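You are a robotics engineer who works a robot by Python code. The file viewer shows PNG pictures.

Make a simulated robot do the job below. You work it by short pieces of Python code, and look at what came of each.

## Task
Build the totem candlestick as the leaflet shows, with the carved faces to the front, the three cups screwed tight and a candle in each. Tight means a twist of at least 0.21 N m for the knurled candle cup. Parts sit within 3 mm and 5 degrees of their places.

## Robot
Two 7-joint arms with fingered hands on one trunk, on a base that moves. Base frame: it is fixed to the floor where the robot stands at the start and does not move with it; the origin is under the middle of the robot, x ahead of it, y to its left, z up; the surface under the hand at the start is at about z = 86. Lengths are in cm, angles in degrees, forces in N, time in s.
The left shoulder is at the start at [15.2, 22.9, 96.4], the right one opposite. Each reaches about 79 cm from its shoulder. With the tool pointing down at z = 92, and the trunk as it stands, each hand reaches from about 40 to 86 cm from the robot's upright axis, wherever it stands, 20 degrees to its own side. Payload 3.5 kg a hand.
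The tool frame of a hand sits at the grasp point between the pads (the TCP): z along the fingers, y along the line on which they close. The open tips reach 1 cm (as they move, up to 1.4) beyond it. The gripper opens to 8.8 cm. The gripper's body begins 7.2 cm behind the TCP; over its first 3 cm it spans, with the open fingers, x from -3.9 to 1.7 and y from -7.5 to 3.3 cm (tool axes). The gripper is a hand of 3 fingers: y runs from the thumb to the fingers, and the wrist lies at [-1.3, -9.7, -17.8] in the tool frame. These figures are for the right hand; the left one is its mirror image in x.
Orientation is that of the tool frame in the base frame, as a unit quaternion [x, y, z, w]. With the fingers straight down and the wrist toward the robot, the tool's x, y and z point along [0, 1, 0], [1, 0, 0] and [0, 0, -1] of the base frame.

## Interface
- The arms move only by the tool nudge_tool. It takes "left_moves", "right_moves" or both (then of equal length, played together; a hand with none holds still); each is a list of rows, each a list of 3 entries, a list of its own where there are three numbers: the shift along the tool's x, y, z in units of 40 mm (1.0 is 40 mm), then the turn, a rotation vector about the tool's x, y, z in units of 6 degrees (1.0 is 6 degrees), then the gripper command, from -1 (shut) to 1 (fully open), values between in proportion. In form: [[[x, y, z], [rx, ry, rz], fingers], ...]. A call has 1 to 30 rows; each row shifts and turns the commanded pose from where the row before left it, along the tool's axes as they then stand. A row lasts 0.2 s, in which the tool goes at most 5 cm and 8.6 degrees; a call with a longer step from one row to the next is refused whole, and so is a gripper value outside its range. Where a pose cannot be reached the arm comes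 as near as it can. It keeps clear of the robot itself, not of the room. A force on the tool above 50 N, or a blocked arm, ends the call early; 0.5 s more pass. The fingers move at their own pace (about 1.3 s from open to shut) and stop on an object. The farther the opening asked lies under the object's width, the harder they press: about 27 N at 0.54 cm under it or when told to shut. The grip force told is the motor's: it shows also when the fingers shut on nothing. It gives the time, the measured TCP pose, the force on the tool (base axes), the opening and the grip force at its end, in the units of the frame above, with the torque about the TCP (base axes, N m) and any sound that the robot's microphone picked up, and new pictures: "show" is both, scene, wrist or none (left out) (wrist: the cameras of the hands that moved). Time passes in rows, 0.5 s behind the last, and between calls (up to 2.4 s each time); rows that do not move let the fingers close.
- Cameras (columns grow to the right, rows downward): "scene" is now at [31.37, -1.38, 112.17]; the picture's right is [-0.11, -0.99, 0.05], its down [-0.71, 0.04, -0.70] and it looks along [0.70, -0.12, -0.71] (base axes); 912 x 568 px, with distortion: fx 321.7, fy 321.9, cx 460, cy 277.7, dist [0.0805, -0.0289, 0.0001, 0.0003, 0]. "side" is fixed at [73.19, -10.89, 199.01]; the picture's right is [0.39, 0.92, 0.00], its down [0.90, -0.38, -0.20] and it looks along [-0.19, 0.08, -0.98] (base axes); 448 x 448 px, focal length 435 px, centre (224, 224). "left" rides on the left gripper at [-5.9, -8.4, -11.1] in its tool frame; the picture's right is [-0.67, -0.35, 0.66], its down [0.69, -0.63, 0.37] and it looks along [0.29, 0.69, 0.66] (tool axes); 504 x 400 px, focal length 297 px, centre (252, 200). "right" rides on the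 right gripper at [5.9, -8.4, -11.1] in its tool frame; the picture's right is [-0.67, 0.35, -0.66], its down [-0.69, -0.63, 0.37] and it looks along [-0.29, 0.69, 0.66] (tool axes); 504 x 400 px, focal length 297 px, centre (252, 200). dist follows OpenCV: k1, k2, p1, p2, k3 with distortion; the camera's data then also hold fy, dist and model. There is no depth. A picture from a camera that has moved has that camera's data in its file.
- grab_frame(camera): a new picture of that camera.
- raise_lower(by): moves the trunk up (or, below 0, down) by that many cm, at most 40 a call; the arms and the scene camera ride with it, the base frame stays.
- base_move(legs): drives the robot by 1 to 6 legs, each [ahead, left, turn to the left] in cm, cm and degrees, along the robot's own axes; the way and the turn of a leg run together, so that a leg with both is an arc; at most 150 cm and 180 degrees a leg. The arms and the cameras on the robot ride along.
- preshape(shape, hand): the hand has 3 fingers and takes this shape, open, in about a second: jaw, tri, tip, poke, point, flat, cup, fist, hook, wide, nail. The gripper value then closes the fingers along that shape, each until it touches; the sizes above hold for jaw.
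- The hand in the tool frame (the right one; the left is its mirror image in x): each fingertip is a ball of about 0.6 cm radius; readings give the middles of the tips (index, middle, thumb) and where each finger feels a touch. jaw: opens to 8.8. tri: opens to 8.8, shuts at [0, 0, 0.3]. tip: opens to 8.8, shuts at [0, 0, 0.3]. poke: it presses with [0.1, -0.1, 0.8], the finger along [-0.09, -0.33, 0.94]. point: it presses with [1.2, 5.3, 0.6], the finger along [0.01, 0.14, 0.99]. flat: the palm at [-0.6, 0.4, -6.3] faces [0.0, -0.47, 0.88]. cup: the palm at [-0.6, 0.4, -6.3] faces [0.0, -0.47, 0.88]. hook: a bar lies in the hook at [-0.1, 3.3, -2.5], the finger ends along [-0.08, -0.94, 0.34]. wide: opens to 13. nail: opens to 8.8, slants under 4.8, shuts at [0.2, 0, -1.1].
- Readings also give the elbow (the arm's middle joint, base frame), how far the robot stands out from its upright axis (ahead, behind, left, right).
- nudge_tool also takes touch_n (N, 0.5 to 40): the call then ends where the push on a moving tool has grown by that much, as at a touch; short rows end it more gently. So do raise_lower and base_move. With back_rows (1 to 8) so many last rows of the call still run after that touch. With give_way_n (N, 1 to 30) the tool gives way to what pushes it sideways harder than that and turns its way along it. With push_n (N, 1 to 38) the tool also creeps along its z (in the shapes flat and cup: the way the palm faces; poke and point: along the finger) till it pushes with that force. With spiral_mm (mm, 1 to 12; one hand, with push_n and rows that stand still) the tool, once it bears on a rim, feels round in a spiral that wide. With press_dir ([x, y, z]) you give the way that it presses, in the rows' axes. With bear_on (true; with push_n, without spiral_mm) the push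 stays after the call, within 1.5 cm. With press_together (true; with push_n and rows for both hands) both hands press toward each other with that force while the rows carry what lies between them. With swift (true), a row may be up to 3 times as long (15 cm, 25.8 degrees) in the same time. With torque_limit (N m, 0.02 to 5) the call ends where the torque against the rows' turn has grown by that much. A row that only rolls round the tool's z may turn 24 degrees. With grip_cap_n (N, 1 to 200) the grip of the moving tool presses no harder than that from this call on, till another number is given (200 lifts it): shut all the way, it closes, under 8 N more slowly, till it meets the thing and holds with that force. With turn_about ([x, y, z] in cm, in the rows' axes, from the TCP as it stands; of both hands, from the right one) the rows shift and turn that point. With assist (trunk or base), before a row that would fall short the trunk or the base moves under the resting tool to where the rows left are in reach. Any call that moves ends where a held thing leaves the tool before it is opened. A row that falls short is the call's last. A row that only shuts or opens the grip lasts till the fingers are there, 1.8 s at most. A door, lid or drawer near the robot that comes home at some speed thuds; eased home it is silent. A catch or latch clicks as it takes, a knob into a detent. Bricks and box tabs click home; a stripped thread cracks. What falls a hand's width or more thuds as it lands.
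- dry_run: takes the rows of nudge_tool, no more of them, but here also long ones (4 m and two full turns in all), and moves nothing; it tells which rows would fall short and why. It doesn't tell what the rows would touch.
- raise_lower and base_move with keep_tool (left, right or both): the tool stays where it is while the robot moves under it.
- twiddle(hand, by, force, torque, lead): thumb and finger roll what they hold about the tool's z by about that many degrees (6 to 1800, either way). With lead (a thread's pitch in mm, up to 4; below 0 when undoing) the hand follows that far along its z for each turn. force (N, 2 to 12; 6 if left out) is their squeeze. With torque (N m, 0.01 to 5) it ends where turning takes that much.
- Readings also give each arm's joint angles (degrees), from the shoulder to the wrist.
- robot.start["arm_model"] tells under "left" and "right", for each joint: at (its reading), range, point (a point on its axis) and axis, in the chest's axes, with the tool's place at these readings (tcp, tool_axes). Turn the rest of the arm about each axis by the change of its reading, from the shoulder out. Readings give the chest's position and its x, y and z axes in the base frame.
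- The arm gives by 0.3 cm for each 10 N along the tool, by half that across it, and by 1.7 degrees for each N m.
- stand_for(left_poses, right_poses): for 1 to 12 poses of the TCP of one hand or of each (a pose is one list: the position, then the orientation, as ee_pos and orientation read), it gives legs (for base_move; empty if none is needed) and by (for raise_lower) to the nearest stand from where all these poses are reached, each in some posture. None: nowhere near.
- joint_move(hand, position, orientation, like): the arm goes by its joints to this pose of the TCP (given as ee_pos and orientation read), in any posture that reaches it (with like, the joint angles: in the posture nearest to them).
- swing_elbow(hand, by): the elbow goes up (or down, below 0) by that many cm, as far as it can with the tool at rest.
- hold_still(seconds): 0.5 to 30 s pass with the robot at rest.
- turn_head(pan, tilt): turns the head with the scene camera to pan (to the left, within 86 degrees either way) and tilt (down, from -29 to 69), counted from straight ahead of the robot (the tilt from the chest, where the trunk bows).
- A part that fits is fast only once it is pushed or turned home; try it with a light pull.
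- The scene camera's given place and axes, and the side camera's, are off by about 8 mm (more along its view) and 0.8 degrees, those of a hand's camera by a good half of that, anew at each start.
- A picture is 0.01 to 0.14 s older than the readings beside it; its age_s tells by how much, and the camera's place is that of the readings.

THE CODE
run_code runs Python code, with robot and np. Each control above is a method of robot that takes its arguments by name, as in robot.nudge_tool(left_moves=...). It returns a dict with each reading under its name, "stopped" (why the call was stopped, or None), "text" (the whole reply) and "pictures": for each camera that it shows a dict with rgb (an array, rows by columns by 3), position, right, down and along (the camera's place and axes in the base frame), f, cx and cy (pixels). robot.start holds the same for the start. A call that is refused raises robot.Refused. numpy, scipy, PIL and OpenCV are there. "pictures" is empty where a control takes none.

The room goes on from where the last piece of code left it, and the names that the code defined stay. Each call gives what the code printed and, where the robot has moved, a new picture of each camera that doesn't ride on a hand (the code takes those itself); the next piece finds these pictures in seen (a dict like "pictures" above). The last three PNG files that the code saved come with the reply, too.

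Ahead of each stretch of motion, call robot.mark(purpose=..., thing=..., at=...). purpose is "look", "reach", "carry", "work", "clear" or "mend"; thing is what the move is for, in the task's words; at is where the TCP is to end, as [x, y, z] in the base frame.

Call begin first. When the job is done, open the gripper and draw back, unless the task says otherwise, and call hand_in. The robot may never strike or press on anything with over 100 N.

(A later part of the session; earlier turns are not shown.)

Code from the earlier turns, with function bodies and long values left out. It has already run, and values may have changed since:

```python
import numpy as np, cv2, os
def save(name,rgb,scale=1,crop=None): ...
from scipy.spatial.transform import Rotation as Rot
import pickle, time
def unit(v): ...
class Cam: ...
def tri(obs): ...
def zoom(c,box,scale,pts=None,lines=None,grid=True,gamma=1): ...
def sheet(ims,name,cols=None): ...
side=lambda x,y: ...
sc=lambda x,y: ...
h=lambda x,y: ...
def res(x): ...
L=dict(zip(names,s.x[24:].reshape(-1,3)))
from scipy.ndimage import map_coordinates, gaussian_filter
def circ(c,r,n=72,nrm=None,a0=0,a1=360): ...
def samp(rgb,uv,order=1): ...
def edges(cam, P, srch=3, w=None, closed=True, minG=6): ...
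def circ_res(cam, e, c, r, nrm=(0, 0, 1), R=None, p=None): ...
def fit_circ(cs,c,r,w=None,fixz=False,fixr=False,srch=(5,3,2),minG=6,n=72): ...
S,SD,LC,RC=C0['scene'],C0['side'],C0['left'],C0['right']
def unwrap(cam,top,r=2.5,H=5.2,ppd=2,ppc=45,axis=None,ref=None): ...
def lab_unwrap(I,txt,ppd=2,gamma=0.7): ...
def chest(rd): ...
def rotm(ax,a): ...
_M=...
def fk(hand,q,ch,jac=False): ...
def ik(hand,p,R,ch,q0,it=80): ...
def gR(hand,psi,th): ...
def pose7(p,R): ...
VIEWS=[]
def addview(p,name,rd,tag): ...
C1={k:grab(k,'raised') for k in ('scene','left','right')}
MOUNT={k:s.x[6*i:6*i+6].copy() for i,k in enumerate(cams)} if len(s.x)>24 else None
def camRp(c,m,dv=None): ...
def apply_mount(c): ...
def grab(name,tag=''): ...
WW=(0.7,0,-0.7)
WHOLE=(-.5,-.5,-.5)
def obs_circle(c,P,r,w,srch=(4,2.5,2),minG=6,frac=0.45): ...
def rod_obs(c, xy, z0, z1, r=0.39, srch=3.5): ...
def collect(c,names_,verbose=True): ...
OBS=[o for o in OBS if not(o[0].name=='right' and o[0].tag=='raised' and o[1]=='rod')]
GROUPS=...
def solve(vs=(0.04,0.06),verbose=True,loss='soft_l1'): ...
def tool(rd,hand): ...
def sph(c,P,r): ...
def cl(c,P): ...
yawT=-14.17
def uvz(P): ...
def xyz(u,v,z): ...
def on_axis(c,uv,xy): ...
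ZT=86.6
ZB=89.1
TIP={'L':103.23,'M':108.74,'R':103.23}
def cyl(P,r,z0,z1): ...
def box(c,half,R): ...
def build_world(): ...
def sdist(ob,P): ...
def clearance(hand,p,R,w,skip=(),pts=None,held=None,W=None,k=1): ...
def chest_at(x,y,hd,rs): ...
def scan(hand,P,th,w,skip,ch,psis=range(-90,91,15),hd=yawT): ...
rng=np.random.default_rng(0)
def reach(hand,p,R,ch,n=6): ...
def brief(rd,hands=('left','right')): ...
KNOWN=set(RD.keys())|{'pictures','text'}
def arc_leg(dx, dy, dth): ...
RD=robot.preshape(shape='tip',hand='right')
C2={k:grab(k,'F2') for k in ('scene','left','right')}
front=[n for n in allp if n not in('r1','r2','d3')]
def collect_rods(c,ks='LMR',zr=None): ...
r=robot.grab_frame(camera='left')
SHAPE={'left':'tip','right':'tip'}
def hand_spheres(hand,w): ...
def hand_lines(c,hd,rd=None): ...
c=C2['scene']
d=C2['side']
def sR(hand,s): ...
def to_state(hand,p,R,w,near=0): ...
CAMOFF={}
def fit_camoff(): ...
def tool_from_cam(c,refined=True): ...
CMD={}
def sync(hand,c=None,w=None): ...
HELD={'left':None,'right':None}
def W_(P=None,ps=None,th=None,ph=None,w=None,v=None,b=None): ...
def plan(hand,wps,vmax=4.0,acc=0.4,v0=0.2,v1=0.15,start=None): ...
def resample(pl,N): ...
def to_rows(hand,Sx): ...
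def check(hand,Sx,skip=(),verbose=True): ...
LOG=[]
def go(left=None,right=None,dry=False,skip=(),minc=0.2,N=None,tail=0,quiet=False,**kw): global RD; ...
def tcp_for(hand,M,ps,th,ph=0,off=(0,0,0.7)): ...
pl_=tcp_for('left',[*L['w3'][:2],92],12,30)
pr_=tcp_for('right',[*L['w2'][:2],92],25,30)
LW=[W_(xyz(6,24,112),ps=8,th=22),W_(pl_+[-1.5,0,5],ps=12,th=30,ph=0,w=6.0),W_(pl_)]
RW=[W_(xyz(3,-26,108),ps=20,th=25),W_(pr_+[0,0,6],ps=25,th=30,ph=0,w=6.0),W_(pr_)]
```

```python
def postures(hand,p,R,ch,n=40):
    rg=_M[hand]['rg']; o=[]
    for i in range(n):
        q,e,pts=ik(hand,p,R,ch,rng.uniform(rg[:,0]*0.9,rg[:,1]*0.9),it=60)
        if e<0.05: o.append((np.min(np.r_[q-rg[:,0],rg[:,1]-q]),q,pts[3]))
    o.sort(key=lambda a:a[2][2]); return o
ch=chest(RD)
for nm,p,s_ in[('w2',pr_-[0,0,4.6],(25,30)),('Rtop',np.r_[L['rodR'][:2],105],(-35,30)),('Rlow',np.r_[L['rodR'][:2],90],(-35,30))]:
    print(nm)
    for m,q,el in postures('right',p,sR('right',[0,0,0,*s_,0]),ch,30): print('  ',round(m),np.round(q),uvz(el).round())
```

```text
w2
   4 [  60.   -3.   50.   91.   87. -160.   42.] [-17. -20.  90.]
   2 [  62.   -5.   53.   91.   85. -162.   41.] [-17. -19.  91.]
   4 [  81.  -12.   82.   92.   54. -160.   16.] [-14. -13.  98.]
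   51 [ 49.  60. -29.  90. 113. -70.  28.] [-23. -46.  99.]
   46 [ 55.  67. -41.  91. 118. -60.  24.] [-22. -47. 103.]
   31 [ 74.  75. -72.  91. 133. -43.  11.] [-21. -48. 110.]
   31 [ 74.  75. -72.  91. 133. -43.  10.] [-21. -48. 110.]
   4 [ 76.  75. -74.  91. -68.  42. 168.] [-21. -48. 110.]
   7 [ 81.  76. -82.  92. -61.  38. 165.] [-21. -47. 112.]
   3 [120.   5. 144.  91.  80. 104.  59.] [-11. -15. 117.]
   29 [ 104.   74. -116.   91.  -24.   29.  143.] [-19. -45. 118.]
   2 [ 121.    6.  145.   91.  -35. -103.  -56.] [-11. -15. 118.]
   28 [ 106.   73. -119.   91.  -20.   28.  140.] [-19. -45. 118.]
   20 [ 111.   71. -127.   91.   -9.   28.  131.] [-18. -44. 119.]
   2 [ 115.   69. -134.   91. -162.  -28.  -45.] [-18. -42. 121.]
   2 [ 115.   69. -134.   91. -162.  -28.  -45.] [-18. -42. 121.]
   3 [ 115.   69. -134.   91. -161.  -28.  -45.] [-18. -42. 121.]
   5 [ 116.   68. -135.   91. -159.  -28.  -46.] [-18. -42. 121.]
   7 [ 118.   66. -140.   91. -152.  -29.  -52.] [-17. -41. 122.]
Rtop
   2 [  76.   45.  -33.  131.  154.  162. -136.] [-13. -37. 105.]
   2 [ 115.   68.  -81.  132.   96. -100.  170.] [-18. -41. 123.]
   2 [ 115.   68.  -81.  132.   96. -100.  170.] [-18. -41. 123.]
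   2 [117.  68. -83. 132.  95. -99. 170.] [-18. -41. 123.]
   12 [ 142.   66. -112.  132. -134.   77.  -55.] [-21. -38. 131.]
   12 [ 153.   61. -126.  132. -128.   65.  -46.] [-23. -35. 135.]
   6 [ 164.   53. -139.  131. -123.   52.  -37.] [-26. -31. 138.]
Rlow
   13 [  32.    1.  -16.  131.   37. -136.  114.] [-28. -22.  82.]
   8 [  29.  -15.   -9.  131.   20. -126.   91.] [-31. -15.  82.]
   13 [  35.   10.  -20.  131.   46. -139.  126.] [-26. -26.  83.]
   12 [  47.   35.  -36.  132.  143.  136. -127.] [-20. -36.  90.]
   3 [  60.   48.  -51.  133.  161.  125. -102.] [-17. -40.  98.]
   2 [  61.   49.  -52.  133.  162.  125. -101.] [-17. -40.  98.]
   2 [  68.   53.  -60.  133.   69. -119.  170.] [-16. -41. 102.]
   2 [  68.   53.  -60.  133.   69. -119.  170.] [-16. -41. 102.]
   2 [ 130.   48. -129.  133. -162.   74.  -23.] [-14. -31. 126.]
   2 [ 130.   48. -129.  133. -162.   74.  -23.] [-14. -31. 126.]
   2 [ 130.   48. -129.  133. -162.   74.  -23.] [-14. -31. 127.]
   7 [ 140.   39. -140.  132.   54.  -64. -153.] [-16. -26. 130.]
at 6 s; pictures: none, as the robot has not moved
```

```python
def ikm(hand,p,R,ch,q0,it=70,step=6):
    # IK that also climbs away from the joint ends in the null space
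    q=np.array(q0,float); rg=_M[hand]['rg']; lo=rg[:,0]+1; hi=rg[:,1]-1
    for k in range(it):
        pp,Rt,pts,J=fk(hand,q,ch,True); e=np.r_[p-pp,20*Rot.from_matrix(R@Rt.T).as_rotvec()]
        act=np.ones(7)
        for _ in range(2):
            Jw=J*act; dq=np.degrees(Jw.T@np.linalg.solve(Jw@Jw.T+0.5*np.eye(6),e)); act=act*~(((q<=lo)&(dq<0))|((q>=hi)&(dq>0)))
        nv=np.linalg.svd(J)[2][-1]; a=np.exp(-(q-rg[:,0])/12); b=np.exp(-(rg[:,1]-q)/12); a[3]=b[3]=0
        g=(a-b)@nv/((a+b)@(nv*nv)+1e-9)*12
        if k<it-4: dq=dq+nv*np.clip(g*0.6,-step,step)
        dq*=min(1,15/max(1e-9,np.abs(dq).max())); q=np.clip(q+dq,lo,hi)
        if np.abs(dq).max()<0.02: break
    pp,Rt,pts=fk(hand,q,ch); e=np.r_[p-pp,20*Rot.from_matrix(R@Rt.T).as_rotvec()]
    mg=np.minimum(q-rg[:,0],rg[:,1]-q)
    return q,np.linalg.norm(e),pts,mg
QN=np.array([75,65,-60,100,105,-70,60.])
def mscan(hand,P,th,ch,psis=range(-90,91,15),q0=QN):
    o=[]
    for ps in psis:
        q,e,pts,mg=ikm(hand,np.array(P,float),sR(hand,[0,0,0,ps,th,0]),ch,q0)
        o.append('%4d:%s'%(ps,'  X   ' if e>0.1 else '%2d(j%d)'%(mg.min(),mg.argmin()+1)))
    return ' '.join(o)
for rs in(13,22):
    ch=chest_at(3.8,10.3,-13.9,rs); print('raise',rs)
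    for hand,k in(('right','R'),('right','M'),('left','L')):
        for th in(0,30,45):
            for z in(91,110):
                print(hand,k,'th',th,'z',z,mscan(hand,[*L['rod'+k][:2],z],th,ch,psis=range(-60,76,15) if hand=='right' else range(60,-76,-15)))
```

```text
raise 13
right R th 0 z 91  -60: 6(j7)  -45: 7(j7)  -30:12(j7)  -15:20(j4)    0:18(j4)   15:17(j4)   30:19(j4)   45:22(j4)   60:27(j4)   75:33(j4)
right R th 0 z 110  -60:11(j7)  -45:18(j7)  -30:27(j7)  -15:29(j4)    0:27(j4)   15:26(j4)   30:28(j4)   45:31(j4)   60:36(j4)   75:28(j5)
right R th 30 z 91  -60:10(j2)  -45:13(j4)  -30:11(j4)  -15:11(j4)    0:15(j4)   15:21(j4)   30:29(j4)   45:38(j4)   60:39(j5)   75:27(j5)
right R th 30 z 110  -60:  X     -45: 1(j7)  -30:14(j4)  -15:15(j4)    0:20(j4)   15:26(j4)   30:34(j4)   45:30(j5)   60:18(j5)   75: 6(j5)
right R th 45 z 91  -60:12(j4)  -45: 8(j4)  -30: 7(j4)  -15:10(j4)    0:16(j4)   15:24(j4)   30:35(j4)   45:41(j5)   60:29(j5)   75:15(j5)
right R th 45 z 110  -60:  X     -45:  X     -30: 7(j7)  -15:11(j4)    0:17(j4)   15:26(j4)   30:37(j4)   45:25(j5)   60:11(j5)   75:  X   
right M th 0 z 91  -60: 8(j7)  -45:11(j7)  -30:14(j7)  -15:21(j7)    0:29(j4)   15:27(j4)   30:27(j4)   45:29(j4)   60:33(j4)   75:39(j4)
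right M th 0 z 110  -60: 6(j5)  -45:16(j7)  -30:24(j7)  -15:35(j7)    0:38(j4)   15:36(j4)   30:36(j4)   45:38(j4)   60:42(j4)   75:38(j5)
right M th 30 z 91  -60: 3(j2)  -45:11(j2)  -30:22(j4)  -15:19(j4)    0:20(j4)   15:25(j4)   30:31(j4)   45:40(j4)   60:47(j5)   75:37(j5)
right M th 30 z 110  -60:  X     -45: 1(j7)  -30: 6(j7)  -15:23(j4)    0:25(j4)   15:30(j4)   30:37(j4)   45:41(j5)   60:30(j5)   75:19(j5)
right M th 45 z 91  -60:12(j2)  -45:19(j4)  -30:16(j4)  -15:16(j4)    0:19(j4)   15:26(j4)   30:35(j4)   45:47(j4)   60:39(j5)   75:28(j5)
right M th 45 z 110  -60:  X     -45:  X     -30:  X     -15:17(j4)    0:20(j4)   15:27(j4)   30:37(j4)   45:37(j5)   60:25(j5)   75:11(j5)
left L th 0 z 91   60: 6(j7)   45: 7(j7)   30:12(j7)   15:20(j4)    0:18(j4)  -15:18(j4)  -30:19(j4)  -45:23(j4)  -60:28(j4)  -75:34(j4)
left L th 0 z 110   60:11(j7)   45:18(j7)   30:27(j7)   15:29(j4)    0:27(j4)  -15:27(j4)  -30:28(j4)  -45:32(j4)  -60:36(j5)  -75:28(j5)
left L th 30 z 91   60:10(j2)   45:14(j4)   30:11(j4)   15:11(j4)    0:15(j4)  -15:21(j4)  -30:29(j4)  -45:38(j4)  -60:39(j5)  -75:27(j5)
left L th 30 z 110   60:  X      45: 1(j7)   30:15(j4)   15:16(j4)    0:20(j4)  -15:27(j4)  -30:35(j4)  -45:30(j5)  -60:18(j5)  -75: 6(j5)
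left L th 45 z 91   60:12(j4)   45: 8(j4)   30: 7(j4)   15:10(j4)    0:16(j4)  -15:25(j4)  -30:36(j4)  -45:41(j5)  -60:28(j5)  -75:15(j5)
left L th 45 z 110   60:  X      45:  X      30: 7(j4)   15:11(j4)    0:18(j4)  -15:27(j4)  -30:37(j4)  -45:25(j5)  -60:11(j5)  -75:  X   
raise 22
right R th 0 z 91  -60: 4(j7)  -45: 6(j7)  -30:24(j7)  -15:36(j4)    0:34(j4)   15:34(j4)   30:35(j4)   45:39(j4)   60:44(j4)   75:51(j4)
right R th 0 z 110  -60:14(j7)  -45:20(j7)  -30:28(j7)  -15:32(j4)    0:30(j4)   15:30(j4)   30:32(j4)   45:36(j4)   60:41(j4)   75:42(j5)
right R th 30 z 91  -60:24(j2)  -45:30(j4)  -30:28(j4)  -15:29(j4)    0:32(j4)   15:39(j4)   30:47(j4)   45:55(j5)   60:47(j5)   75:39(j5)
right R th 30 z 110  -60:  X     -45:  X     -30:19(j7)  -15:21(j4)    0:25(j4)   15:32(j4)   30:41(j4)   45:42(j5)   60:30(j5)   75:18(j5)
right R th 45 z 91  -60:28(j2)  -45:26(j4)  -30:26(j4)  -15:29(j4)    0:35(j4)   15:44(j4)   30:56(j5)   45:46(j5)   60:38(j5)   75:32(j5)
right R th 45 z 110  -60:13(j2)  -45:15(j4)  -30:15(j4)  -15:18(j4)    0:25(j4)   15:34(j4)   30:46(j4)   45:35(j5)   60:21(j5)   75: 6(j5)
right M th 0 z 91  -60: 7(j7)  -45:10(j7)  -30:17(j7)  -15:36(j7)    0:45(j4)   15:43(j4)   30:44(j4)   45:46(j4)   60:50(j4)   75:57(j4)
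right M th 0 z 110  -60:12(j7)  -45:20(j7)  -30:27(j7)  -15:37(j7)    0:41(j4)   15:39(j4)   30:40(j4)   45:42(j4)   60:47(j4)   75:49(j5)
right M th 30 z 91  -60:14(j2)  -45:25(j2)  -30:36(j2)  -15:36(j4)    0:38(j4)   15:43(j4)   30:50(j4)   45:57(j2)   60:48(j2)   75:39(j2)
right M th 30 z 110  -60: 1(j3)  -45:  X     -30: 8(j7)  -15:29(j4)    0:31(j4)   15:36(j4)   30:44(j4)   45:50(j5)   60:40(j5)   75:30(j5)
right M th 45 z 91  -60:17(j2)  -45:28(j2)  -30:34(j4)  -15:34(j4)    0:39(j4)   15:46(j4)   30:57(j4)   45:48(j2)   60:39(j2)   75:23(j4)
right M th 45 z 110  -60: 6(j2)  -45:16(j2)  -30:23(j4)  -15:23(j4)    0:28(j4)   15:35(j4)   30:47(j4)   45:44(j5)   60:33(j5)   75:21(j5)
left L th 0 z 91   60: 5(j7)   45: 6(j7)   30:24(j7)   15:37(j4)    0:34(j4)  -15:34(j4)  -30:36(j4)  -45:39(j4)  -60:45(j4)  -75:52(j4)
left L th 0 z 110   60:14(j7)   45:20(j7)   30:29(j7)   15:32(j4)    0:30(j4)  -15:30(j4)  -30:32(j4)  -45:36(j4)  -60:42(j4)  -75:42(j5)
left L th 30 z 91   60:25(j2)   45:30(j4)   30:28(j4)   15:29(j4)    0:33(j4)  -15:39(j4)  -30:48(j4)  -45:55(j5)  -60:46(j5)  -75:39(j5)
left L th 30 z 110   60:  X      45:  X      30:19(j7)   15:21(j4)    0:25(j4)  -15:32(j4)  -30:41(j4)  -45:42(j5)  -60:30(j5)  -75:18(j5)
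left L th 45 z 91   60:28(j2)   45:26(j4)   30:26(j4)   15:29(j4)    0:36(j4)  -15:45(j4)  -30:55(j5)  -45:46(j5)  -60:38(j5)  -75:32(j4)
left L th 45 z 110   60:14(j2)   45:15(j4)   30:15(j4)   15:18(j4)    0:25(j4)  -15:35(j4)  -30:46(j4)  -45:34(j5)  -60:21(j5)  -75: 6(j5)
at 6 s; pictures: none, as the robot has not moved
```

```python
ch=chest(RD)
sJ=np.r_[pr_+[-0.8,-1.0,11],25,30,0,8.8]
qJ,e,pts,mg=ikm('right',sJ[:3],sR('right',sJ),ch,QN); print(qJ,e,mg)
q0=np.array(RD['right_joint angles'])
for t in np.linspace(0,1,11):
    p,R,pts=fk('right',q0+(qJ-q0)*t,ch); print(uvz(p),to_state('right',p,R,0)[3:6],clearance('right',p,R,8.8,(),pts))
for hand,k in[('right','R'),('right','M'),('left','M'),('left','L')]:
    print(hand,k,[(ps,)+clearance(hand,tcp_for(hand,[*L['rod'+k][:2],ZB+0.9],ps,30),sR(hand,[0,0,0,ps,30,0]),5.5,('base','rod'+k)) for ps in(-30,-20,-10,0,10,20)])
for hand in('left','right'):
    for th in(20,30): print(hand,th,[(ps,)+clearance(hand,tcp_for(hand,[*L['w1'][:2],ZT+0.6],ps,th),sR(hand,[0,0,0,ps,th,0]),5.7,('w1','table'))[:2] for ps in range(-90,91,15)])
print(mscan('left',[*L['w1'][:2],87.5],30,ch)); print(mscan('right',[*L['w1'][:2],87.5],30,ch))
```

```text
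[  59.35   56.88   -9.16   90.66  122.17 -103.29   51.26] 6.813105244155488e-08 [110.65  79.88 137.84  53.34  41.83  60.71 120.74]
[ -9.79 -30.75 122.91] [ 0.13 -0.07 -0.21] (24.4, 'k3', 50)
[ -8.4  -32.69 122.35] [ 1.44  4.18 -1.29] (24.4, 'k3', 50)
[ -6.8  -34.26 121.27] [ 2.8   8.22 -2.04] (24.3, 'k3', 50)
[ -5.02 -35.34 119.72] [ 4.32 12.03 -2.47] (24.3, 'k3', 50)
[ -3.09 -35.81 117.78] [ 6.08 15.59 -2.6 ] (23.1, 'k1', 10)
[ -1.06 -35.59 115.55] [ 8.17 18.86 -2.48] (21.4, 'k1', 10)
[  1.   -34.63 113.14] [10.64 21.82 -2.16] (19.1, 'leaf', 10)
[  2.99 -32.88 110.64] [13.55 24.44 -1.7 ] (15.9, 'leaf', 10)
[  4.81 -30.35 108.16] [16.91 26.69 -1.15] (13.1, 'leaf', 10)
[  6.37 -27.07 105.79] [20.73 28.55 -0.57] (9.7, 'k1', 0)
[  7.54 -23.11 103.61] [25. 30.  0.] (6.1, 'k1', 0)
right R [(-30, 2.8, 'k2', 31), (-20, 1.9, 'k2', 33), (-10, 0.5, 'k2', 33), (0, -0.4, 'k2', 33), (10, -0.6, 'k2', 33), (20, -0.3, 'k1', 32)]
right M [(-30, 3.0, 'rodR', 30), (-20, 2.5, 'rodR', 30), (-10, 2.1, 'rodR', 30), (0, 1.4, 'rodR', 31), (10, 0.8, 'rodR', 31), (20, -0.9, 'rodR', 33)]
left M [(-30, -2.7, 'rodL', 33), (-20, -0.9, 'rodL', 33), (-10, 0.8, 'rodL', 31), (0, 1.4, 'rodL', 31), (10, 2.1, 'rodL', 30), (20, 2.5, 'rodL', 30)]
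left L [(-30, 3.2, 'table', 10), (-20, 3.2, 'table', 10), (-10, 3.2, 'table', 10), (0, 3.2, 'table', 10), (10, 3.2, 'table', 10), (20, 3.2, 'table', 10)]
left 20 [(-90, 1.2, 'g1'), (-75, 0.9, 'wh'), (-60, 0.7, 'wh'), (-45, 0.7, 'wh'), (-30, 0.5, 'base'), (-15, 0.3, 'base'), (0, 0.3, 'base'), (15, 0.8, 'base'), (30, 0.9, 'wh'), (45, 0.6, 'wh'), (60, 0.7, 'wh'), (75, 0.4, 'g1'), (90, 0.2, 'g1')]
left 30 [(-90, 1.2, 'base'), (-75, 0.7, 'base'), (-60, 0.5, 'base'), (-45, 0.2, 'wh'), (-30, 0.1, 'wh'), (-15, 0.2, 'base'), (0, 0.3, 'base'), (15, 0.3, 'wh'), (30, -0.2, 'wh'), (45, -0.3, 'wh'), (60, 0.4, 'wh'), (75, 0.4, 'g1'), (90, 0.1, 'g1')]
right 20 [(-90, 0.5, 'g1'), (-75, 0.4, 'g1'), (-60, 0.1, 'g1'), (-45, 0.3, 'g1'), (-30, 0.8, 'g1'), (-15, 0.6, 'base'), (0, 0.3, 'base'), (15, 0.3, 'base'), (30, 0.4, 'g1'), (45, 0.1, 'g1'), (60, 0.3, 'g1'), (75, 0.6, 'g1'), (90, 0.7, 'rodL')]
right 30 [(-90, 0.3, 'g1'), (-75, 0.1, 'g1'), (-60, -0.6, 'g1'), (-45, -0.8, 'g1'), (-30, -0.3, 'g1'), (-15, 0.5, 'g1'), (0, 0.3, 'base'), (15, -0.1, 'g1'), (30, -0.3, 'g1'), (45, -0.2, 'g1'), (60, 0.3, 'g1'), (75, -1.1, 'rodM'), (90, -1.1, 'rodL')]
 -90:18(j5)  -75:29(j5)  -60:25(j4)  -45:17(j4)  -30: 9(j4)  -15: 2(j4)    0:  X      15:  X      30:  X      45:  X      60:  X      75: 5(j4)   90: 1(j2)
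 -90:  X     -75:  X     -60:  X     -45: 1(j2)  -30: 5(j2)  -15:17(j2)    0:26(j4)   15:25(j4)   30:28(j4)   45:34(j4)   60:43(j4)   75:45(j2)   90:37(j2)
at 6 s; pictures: none, as the robot has not moved
```

```python
def mark(purpose,thing,at): robot.mark(purpose=purpose,thing=thing,at=[round(float(v),1) for v in at[:3]])
def jmove(hand,s_,like):
    global RD
    RD=robot.joint_move(hand=hand,position=[float(v) for v in s_[:3]],orientation=[float(v) for v in Rot.from_matrix(sR(hand,s_)).as_quat()],like=[float(v) for v in like])
    CMD[hand]=np.r_[s_[:6],CMD[hand][6]]; m=to_state(hand,*tool(RD,hand),0,s_[3]); print(RD['stopped'],'t',RD['clock'],'dev',(m-CMD[hand])[:6],RD[hand+'_joint angles'])
mark('reach','washers',pr_)
jmove('right',sJ,[62,65,-35,91,118,-75,35])
LW=[W_(xyz(8,24,110),ps=8,th=22),W_(pl_+[-1.5,0,5],ps=12,th=30,ph=0,w=6.0),W_(pl_)]
RW=[W_(pr_+[0,0,5],w=6.0),W_(pr_)]
go(LW,RW)
print(RD['left_fingertips'],RD['right_fingertips'])
C3={k:grab(k,'w23') for k in ('scene','left','right')}
def ov(c,names_):
    rr={'w':2.37,'g':2.54,'y':2.54,'b':2.54,'r':2.54,'d':3.66,'c':1.4}; o=[]
    for n in names_:
        if (L[n]-c.p)@c.R[:,2]>5: o.append(cl(c,circ(L[n],0.45 if n[:3]=='bar' else (2.54 if n=='wh' else rr[n[0]]))))
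    return o
sheet([zoom(C3[k],(0,0,504,400),1.9,lines=ov(C3[k],front+['c1','c2'])) for k in('left','right')],'a.png')
```

```text
None t 8.6 dev [ 0.01 -0.07 -0.02  0.07 -0.04 -0.06] [64.6, 70.5, -26.4, 92.3, 128.3, -85.0, 42.6]
left rows 14 clear [(4.9, 'w3', 10, 14), (6.9, 'g2', 0, 12), (13.4, 'rodL', 0, 6), (17.4, 'rodM', 10, 2)] ik 0.01 q [ 91.  66. -85.  68. 111. -37.  52.]
right rows 14 clear [(3.6, 'rack', 0, 14), (3.8, 'k1', 0, 6), (3.8, 'leaf', 10, 13)] ik 0.01 q [ 53.  63. -27.  92. 116. -75.  34.]
left t 12.6 uvz [22.36 27.91 92.87] ang [12.03 29.92 -0.15] w 6.28 gf 0.0 dev [-0.06 -0.05  0.26  0.03 -0.08 -0.15] F [-0.5, -0.6, -0.5] T [-0.02, 0.04, -0.03] q [90.9, 66.3, -85.7, 69.8, 110.0, -36.6, 53.1]
right t 12.6 uvz [  8.21 -21.92  92.71] ang [25.25 29.89 -0.02] w 5.72 gf 0.0 dev [ 0.14 -0.01  0.1   0.25 -0.11 -0.02] F [0.8, 0.0, 1.0] T [0.02, 0.0, 0.0] q [52.4, 63.6, -27.3, 93.2, 116.0, -73.8, 33.6]
   left joints allow a turn about the tool's z of : [60.0, -80.0]
   right joints allow a turn about the tool's z of : [130.0, -70.0]
[[0.0, 3.49, 0.41], [0.78, -0.27, -3.98], [-0.05, -3.75, 0.34]] [[-0.07, 3.63, 0.31], [-0.79, -0.31, -4.04], [-0.03, -3.62, 0.18]]
at 13 s; pictures: scene, side, a.png
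```

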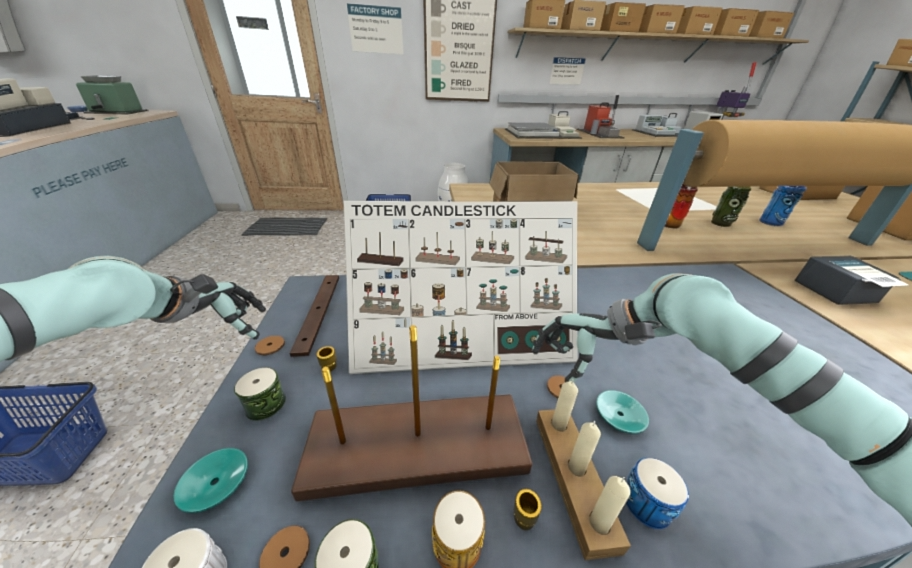

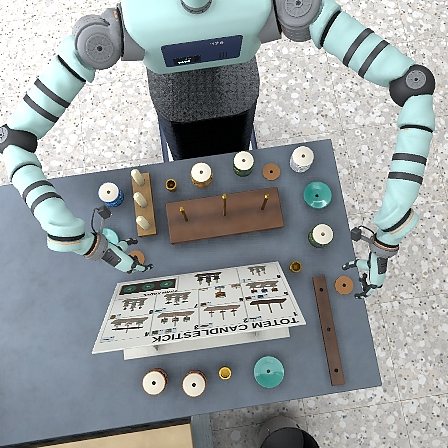

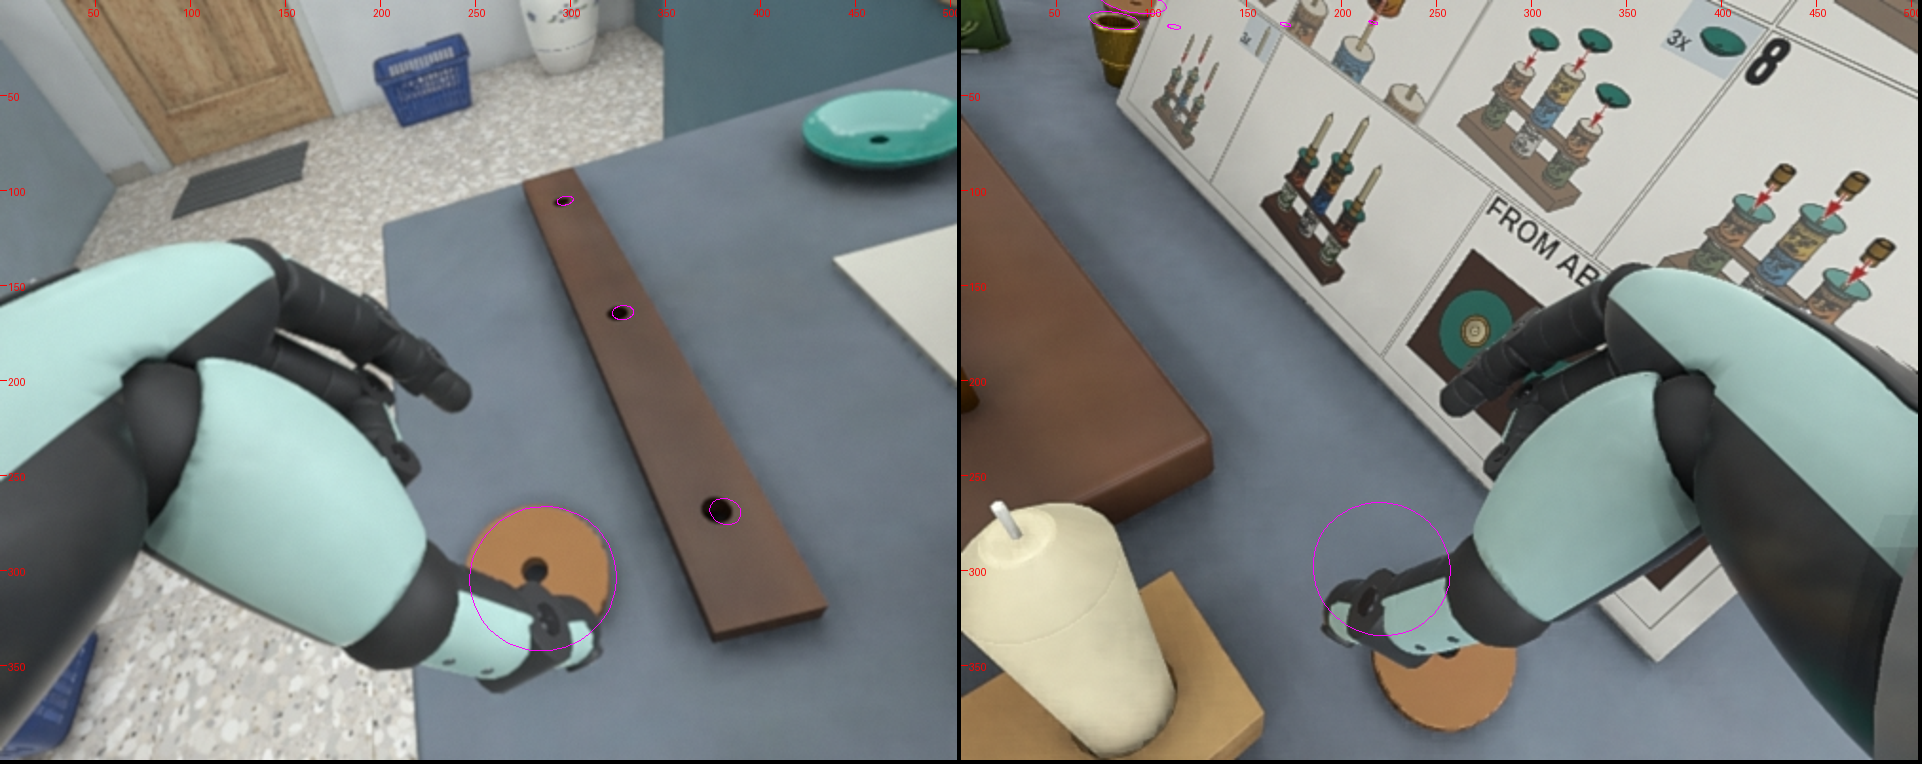

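```python
print(LOG[-1][-400:])
C3['side']=grab('side','w23')
sheet([zoom(C2['scene'],(490,340,700,560),3.5),zoom(C3['scene'],(490,340,700,560),3.5),zoom(C2['side'],(80,160,200,290),6),zoom(C3['side'],(80,160,200,290),6)],'a.png',2)
c=C3['right']; P=c.onz((255,346),L['w2'][2]); print(uvz(L['w2']),uvz(P))
cc,rr,e,E=fit_circ([c],P,2.37,w=WW,fixz=True,fixr=True); print(uvz(cc),e,len(E[0]))
c=C3['left']; cc3,rr,e,E=fit_circ([c],L['w3'],2.37,w=WW,fixz=True,fixr=True); print(uvz(L['w3']),uvz(cc3),e,len(E[0]))
```

```text
ints allow a turn about the tool's z of: [60.0, -80.0]
right joints allow a turn about the tool's z of: [130.0, -70.0]
trunk travel left (down, up): [-18.0, 27.4]
robot x, y, heading: [3.91, 10.5, -13.9]
stands out: [75.7, 24.8, 50.2, 54.6]
chest position: [6.98, 9.78, 110.16]
chest axes: [[0.9509, -0.2367, -0.1995], [0.2415, 0.9704, 0.0001], [0.1936, -0.0483, 0.9799]]
head pan, tilt: [-7.2, 20.7]
[  7.92 -21.63  87.  ] [  7.5  -25.25  87.  ]
[  7.74 -24.96  87.  ] 0.13537293846102122 36
[22.48 27.62 87.  ] [22.56 27.79 87.  ] 0.12181735110005719 43
at 13 s; pictures: a.png
```

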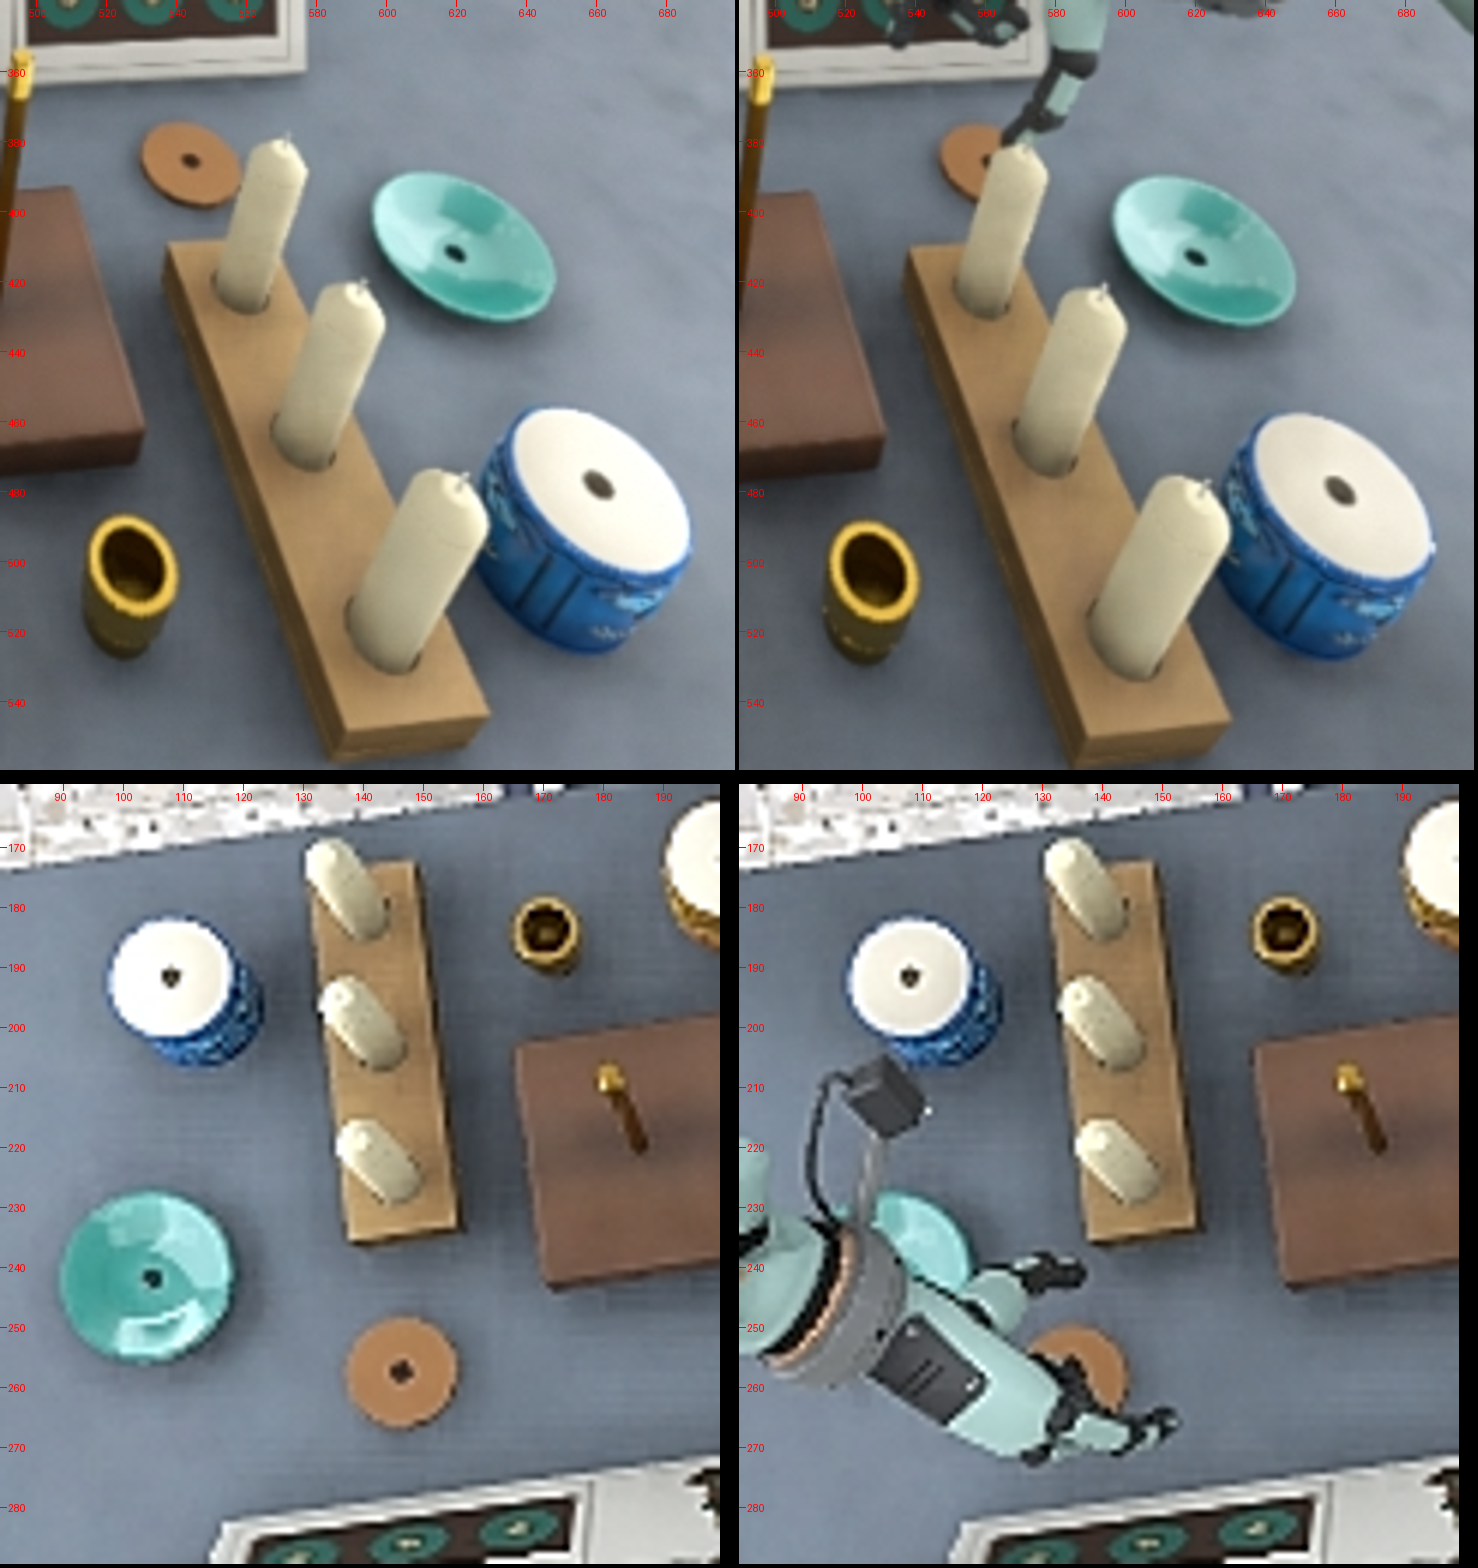

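```python
OBS=[(o[0],o[1],'w2old' if o[2]=='w2' else o[2],o[3],o[4]) for o in OBS]; L['w2old']=L['w2'].copy(); L['w2']=cc.copy(); GROUPS[1]=['w1','w2old','w3','w2']
LE1=unit(L['lfBR']-L['lfBL']); t_=L['lfTR']-L['lfBR']; LE2=unit(t_-LE1*(t_@LE1)); LO=L['lfBL'].copy(); LWd=np.linalg.norm(L['lfBR']-L['lfBL']); LH=t_@LE2
def ortho(c,a0,a1,b0,b1,ppc=12):
    a=np.arange(a0,a1+1e-6,1/ppc); b=np.arange(b0,b1+1e-6,1/ppc)
    P=LO+a[None,:,None]*LE1+b[:,None,None]*LE2; uv=c.proj(P); H,W=c.rgb.shape[:2]
    ok=(uv[...,0]>1)&(uv[...,0]<W-2)&(uv[...,1]>1)&(uv[...,1]<H-2)&((P-c.p)@c.R[:,2]>3)&(np.linalg.norm((P-c.p)@c.R[:,:2],axis=2)<1.75*((P-c.p)@c.R[:,2]))
    return samp(c.rgb,uv,1).mean(2).astype(np.float32),ok
REF,okR=ortho(S,0,LWd,0,LH); REF2,_=ortho(C2['scene'],0,LWd,0,LH)
# keep clear of the rods' images in the reference
mask=okR.copy(); a=np.arange(0,LWd+1e-6,1/12); b=np.arange(0,LH+1e-6,1/12); uvR=S.proj(LO+a[None,:,None]*LE1+b[:,None,None]*LE2)
im=np.zeros(S.rgb.shape[:2],np.uint8)
for k in 'LMR':
    u=S.proj(np.array([[*L['rod'+k][:2],z] for z in np.linspace(90,TIP[k],20)])); cv2.polylines(im,[u.astype(np.int32)],False,1,20)
mask&=map_coordinates(im,[uvR[...,1],uvR[...,0]],order=0)==0
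mask=cv2.erode(mask.astype(np.uint8),np.ones((35,35),np.uint8),borderValue=0)
fp=cv2.goodFeaturesToTrack(cv2.GaussianBlur(REF,(0,0),1.5),45,0.03,30,mask=mask,blockSize=15)[:,0].astype(int); print(len(fp))
LP={'p%d'%i:(x,y) for i,(x,y) in enumerate(fp)}
for n,(x,y) in LP.items(): L[n]=LO+x/12*LE1+y/12*LE2
LP0={n:L[n].copy() for n in LP}
def collect_leaf(c,srch=10,thr=0.9,sg=0.35,verbose=True):
    I,ok=ortho(c,0,LWd,0,LH); o=[]; hw=15
    for n,(x,y) in LP.items():
        if x-hw-srch<0 or y-hw-srch<0 or y+hw+srch>=I.shape[0] or x+hw+srch>=I.shape[1]: s_=min(x-hw,y-hw,I.shape[0]-1-y-hw,I.shape[1]-1-x-hw)
        else: s_=srch
        if s_<4 or not ok[y-hw:y+hw+1,x-hw:x+hw+1].all(): continue
        d=np.linalg.norm(LP0[n]-c.p); cs=abs(np.cross(LE1,LE2)@(LP0[n]-c.p))/d
        if cs<0.3: continue
        sb=max(0.8,12*d/c.K[0,0]/np.sqrt(cs)*0.7)
        T=cv2.GaussianBlur(REF,(0,0),sb)[y-hw:y+hw+1,x-hw:x+hw+1]; J=cv2.GaussianBlur(I,(0,0),1.0)[y-hw-s_:y+hw+s_+1,x-hw-s_:x+hw+s_+1]
        M=cv2.matchTemplate(J,T,cv2.TM_CCOEFF_NORMED); j,i=np.unravel_index(M.argmax(),M.shape)
        if M[j,i]<thr or min(i,j)==0 or max(i,j)==2*s_: continue
        m=M[j-1:j+2,i-1:i+2]; g=np.array([m[1,2]-m[1,0],m[2,1]-m[0,1]])/2; hx=(m[2,2]-m[2,0]-m[0,2]+m[0,0])/4
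        Hh=np.array([[m[1,2]-2*m[1,1]+m[1,0],hx],[hx,m[2,1]-2*m[1,1]+m[0,1]]]); dd=-np.linalg.solve(Hh,g)
        if np.abs(dd).max()>1: continue
        o.append((c,'pt',n,c.proj(LP0[n]+(i-s_+dd[0])/12*LE1+(j-s_+dd[1])/12*LE2),sg))
    if verbose: print(c.name,c.tag,'leaf pts',len(o))
    return o
for c in VIEWS:
    if c.name!='side': OBS+=collect_leaf(c)
collect(C3['scene'],[n for n in front if n!='w2']); collect_rods(C3['scene'],'LM')
L3=L.copy()
for n in('bar0','bar1','bar2'): 
    z=obs_circle(C3['left'],L[n]+(cc3-L['w3']),0.45,WHOLE,minG=2); print(n,z and z[1:])
    if z: OBS.append((C3['left'],'pt',n,z[0],0.35))
OBS.append((C3['left'],'pt','w3',C3['left'].proj(cc3),0.35))
def solve_q(**k):
    import io,contextlib
    b=io.StringIO()
    with contextlib.redirect_stdout(b): solve(**k)
    print('\n'.join(l for l in b.getvalue().split('\n') if not(l[:1]=='p' and l[1].isdigit())))
t=time.time(); solve_q(vs=(0.07,0.08)); print(time.time()-t)
```

```text
43
scene start leaf pts 42
right start leaf pts 28
left start leaf pts 12
scene raised leaf pts 42
left raised leaf pts 20
right raised leaf pts 37
scene F2 leaf pts 42
left F2 leaf pts 23
right F2 leaf pts 33
scene w23 leaf pts 38
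left w23 leaf pts 0
right w23 leaf pts 11
scene w23 [('g1', [-0.8, 0.3], np.float64(2.56)), ('g2', [-0.7, -0.1], np.float64(2.56)), ('ye', [-0.5, 0.0], np.float64(2.57)), ('bl', [-0.4, 0.1], np.float64(2.57)), ('wh', [-1.0, 0.2], np.float64(0.45)), ('w1', [-0.8, 0.1], np.float64(0.44)), ('w3', [-0.7, -0.2], np.float64(0.41)), ('d1', [-0.7, 0.0], np.float64(3.7)), ('d2', [-0.2, -0.1], np.float64(3.71)), ('bar0', [-0.5, -0.2], np.float64(0.44)), ('bar1', [-0.5, -0.1], np.float64(0.43)), ('bar2', [-0.5, -0.2], np.float64(0.47))]
scene w23 rods [('L', np.float64(0.371), np.float64(0.009), [0.06, -0.1], np.True_), ('M', np.float64(0.37), np.float64(0.013), [0.06, -0.01], np.True_)]
bar0 (np.float64(0.44473047605591864), np.float64(0.003122236661370869), np.int64(60))
bar1 (np.float64(0.41903102073393206), np.float64(0.01647073287254463), np.int64(60))
bar2 (np.float64(0.38884777696124667), np.float64(0.10978009506288372), np.int64(60))
rms 0.3021096948724188 1048 306
scene [-0.2  -0.46  0.97 -0.16  0.33 -0.65] [0.12 0.14 0.13 0.07 0.09 0.08]
side [-0.01 -0.   -0.62 -0.7  -0.01 -0.02] [0.34 0.36 0.23 0.18 0.17 0.11]
left [ 0.13  0.18  1.27 -0.67  0.39 -0.08] [0.13 0.13 0.13 0.09 0.08 0.1 ]
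right [-0.1   0.1  -0.23 -0.16  0.14 -0.  ] [0.14 0.13 0.12 0.11 0.1  0.09]
side raised [ 0.  0.  0.  0. -0. -0.]
side start [-0. -0.  0. -0.  0.  0.]
scene F2 [-0.   -0.02 -0.02 -0.    0.02  0.  ]
left F2 [ 0.07  0.04  0.03 -0.01 -0.05  0.03]
right F2 [ 0.    0.02  0.04 -0.02 -0.02  0.07]
scene w23 [ 0.02 -0.02 -0.02 -0.01  0.03 -0.01]
right w23 [ 0.05  0.07  0.    0.01 -0.02 -0.01]
left w23 [-0.05 -0.01 -0.02  0.    0.02 -0.02]
bar0 [78.34 13.83 87.05] [0.17 0.11 0.12]
bar1 [88.   11.3  87.05] [0.17 0.12 0.12]
bar2 [97.66  8.78 87.05] [0.19 0.13 0.12]
bl [ 34.47 -26.92  91.52] [0.15 0.12 0.12]
c1 [ 38.14 -11.29  89.73] [0.17 0.18 0.28]
c2 [70.49  9.78 89.73] [0.35 0.19 0.28]
d1 [55.32 23.47 87.44] [0.15 0.11 0.12]
d2 [ 45.22 -33.08  87.44] [0.16 0.13 0.12]
d3 [91.44 -6.73 87.44] [0.19 0.14 0.12]
g1 [40.17  8.43 91.52] [0.14 0.1  0.12]
g2 [65.73 19.11 91.52] [0.16 0.11 0.12]
lfBL [67.28  6.6  86.62] [0.21 0.13 0.16]
lfBR [ 56.51 -33.76  86.62] [0.19 0.16 0.16]
lfTR [ 71.06 -37.79 112.41] [0.24 0.16 0.16]
r1 [ 82.48 -32.92  91.52] [0.19 0.14 0.12]
r2 [ 86.54 -24.37  91.52] [0.19 0.14 0.12]
rodL [53.39  8.18 89.5 ] [0.15 0.1  1.  ]
rodM [50.95 -1.5  89.5 ] [0.14 0.1  1.  ]
rodR [ 48.5  -11.17  89.5 ] [0.15 0.1  1.  ]
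w1 [44.45 14.95 86.64] [0.14 0.11 0.12]
w2old [ 53.32 -24.45  86.64] [0.15 0.11 0.12]
w3 [79.57 19.81 86.64] [0.17 0.12 0.12]
wh [45.06 23.24 91.52] [0.15 0.11 0.12]
ye [38.78 -2.94 91.52] [0.14 0.1  0.12]

5.500034332275391
at 13 s; pictures: none, as the robot has not moved
```

```python
O=np.r_[L['rodM'][:2],0]; d=L['rodL']-L['rodR']; print('yaw',np.degrees(np.arctan2(d[1],d[0]))-90)
for k,uv in(('M',(414.7,43)),('L',(254,137)),('R',(590,181))): TIP[k]=on_axis(S,uv,L['rod'+k])[2]
ZT=86.25; ZB=88.7; print(TIP)
fit_camoff(); print(CAMOFF['left'][0],CAMOFF['right'][0])
CAMOFF['left']=(np.array([-5.88,-8.46,-11.12]),CAMOFF['left'][1]); CAMOFF['right']=(np.array([5.9,-8.46,-11.12]),CAMOFF['right'][1])
L['w2']=fit_circ([C3['right']],np.r_[L['w2'][:2],L['w1'][2]],2.37,w=WW,fixz=True,fixr=True)[0]; print(uvz(L['w2']))
WORLD=build_world()
def fix(hand,c):
    s_=to_state(hand,*tool_from_cam(c),CMD[hand][6],CMD[hand][3]); print(hand,'fix',(s_-CMD[hand])[:6]); CMD[hand]=s_
for k in('left','right'): fix(k,C3[k])
def tipmid(hand,dz=0.0):
    t=np.array(RD[hand+'_fingertips']); return (t[0]+t[2])/2+[0,0,dz]
def level(hand,th):
    t=np.array(RD[hand+'_fingertips']); d=gR(hand,0,th)@(t[0]-t[2]); return np.degrees(np.arctan2(d[2],d[0]))
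phL,phR=level('left',30),level('right',30); print(phL,phR)
gl=tcp_for('left',[*L['w3'][:2],ZT+0.6],12,30,phL,tipmid('left',0.05)); gr=tcp_for('right',[*L['w2'][:2],ZT+0.6],25,30,phR,tipmid('right',0.05))
mark('reach','washers',gr)
go([W_(gl+[0,0,3],ps=12,th=30,ph=phL),W_(gl+[0,0,0.9],v=2)],[W_(gr+[0,0,3.5],ps=25,th=30,ph=phR),W_(gr+[0,0,0.9],v=2)],skip=('w2','w3'))
C4={k:grab(k,'w23b') for k in ('left','right')}
for k,n in(('left','w3'),('right','w2')):
    c=C4[k]; cc,rr,e,E=fit_circ([c],L[n],2.37,w=WW,fixz=True); p,R=tool_from_cam(c); print(k,cc-L[n],rr,e,'tips mid',p+R@tipmid(k)-cc)
sheet([zoom(C4[k],(100,150,400,400),3,lines=ov(C4[k],['w2','w3'])) for k in('left','right')],'a.png')
```

```text
yaw -14.19792108160172
{'L': np.float64(102.81824250064493), 'M': np.float64(108.3495446823701), 'R': np.float64(102.83544788105364)}
[ -5.85  -8.57 -11.14] [  5.94  -8.53 -11.14]
[  7.74 -24.72  86.64]
left fix [-0.09 -0.07  0.3   0.01  0.05 -0.13]
right fix [ 0.06  0.15  0.02  0.11 -0.02 -0.04]
-0.6775604754808462 -1.0476713124279382
left rows 3 clear [(1.1, 'table', 0, 3)] ik 0.02 q [ 86.  62. -86.  65. 108. -31.  49.]
right rows 3 clear [(1.0, 'table', 0, 3), (2.2, 'd2', 1, 2), (3.1, 'rack', 0, 1), (3.6, 'k1', 0, 0)] ik 0.01 q [ 46.  62. -25.  88. 116. -71.  23.]
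left t 13.7 uvz [22.67 28.   88.11] ang [11.9  30.16 -0.61] w 6.28 gf 0.0 dev [ 0.07  0.06  0.   -0.1   0.16  0.07] F [0.3, 0.3, 0.3] T [-0.02, 0.03, -0.02] q [85.4, 62.8, -84.6, 66.3, 108.0, -31.3, 49.4]
right t 13.7 uvz [  7.8  -24.8   87.98] ang [25.   29.95 -0.97] w 5.72 gf 0.2 dev [ 0.03  0.02 -0.05 -0.   -0.05  0.08] F [0.4, -0.3, 0.2] T [0.01, 0.04, 0.0] q [45.3, 62.3, -24.6, 89.5, 116.1, -70.7, 23.2]
   left joints allow a turn about the tool's z of : [50.0, -80.0]
   right joints allow a turn about the tool's z of : [140.0, -70.0]
left [ 0.01 -0.03 -0.  ] 2.3613081337503647 0.12822404738318804 tips mid [0.04 0.14 1.16]
right [-0.   -0.02 -0.  ] 2.380847726972922 0.1179169253787242 tips mid [0.04 0.07 1.09]
at 14 s; pictures: scene, side, a.png
```

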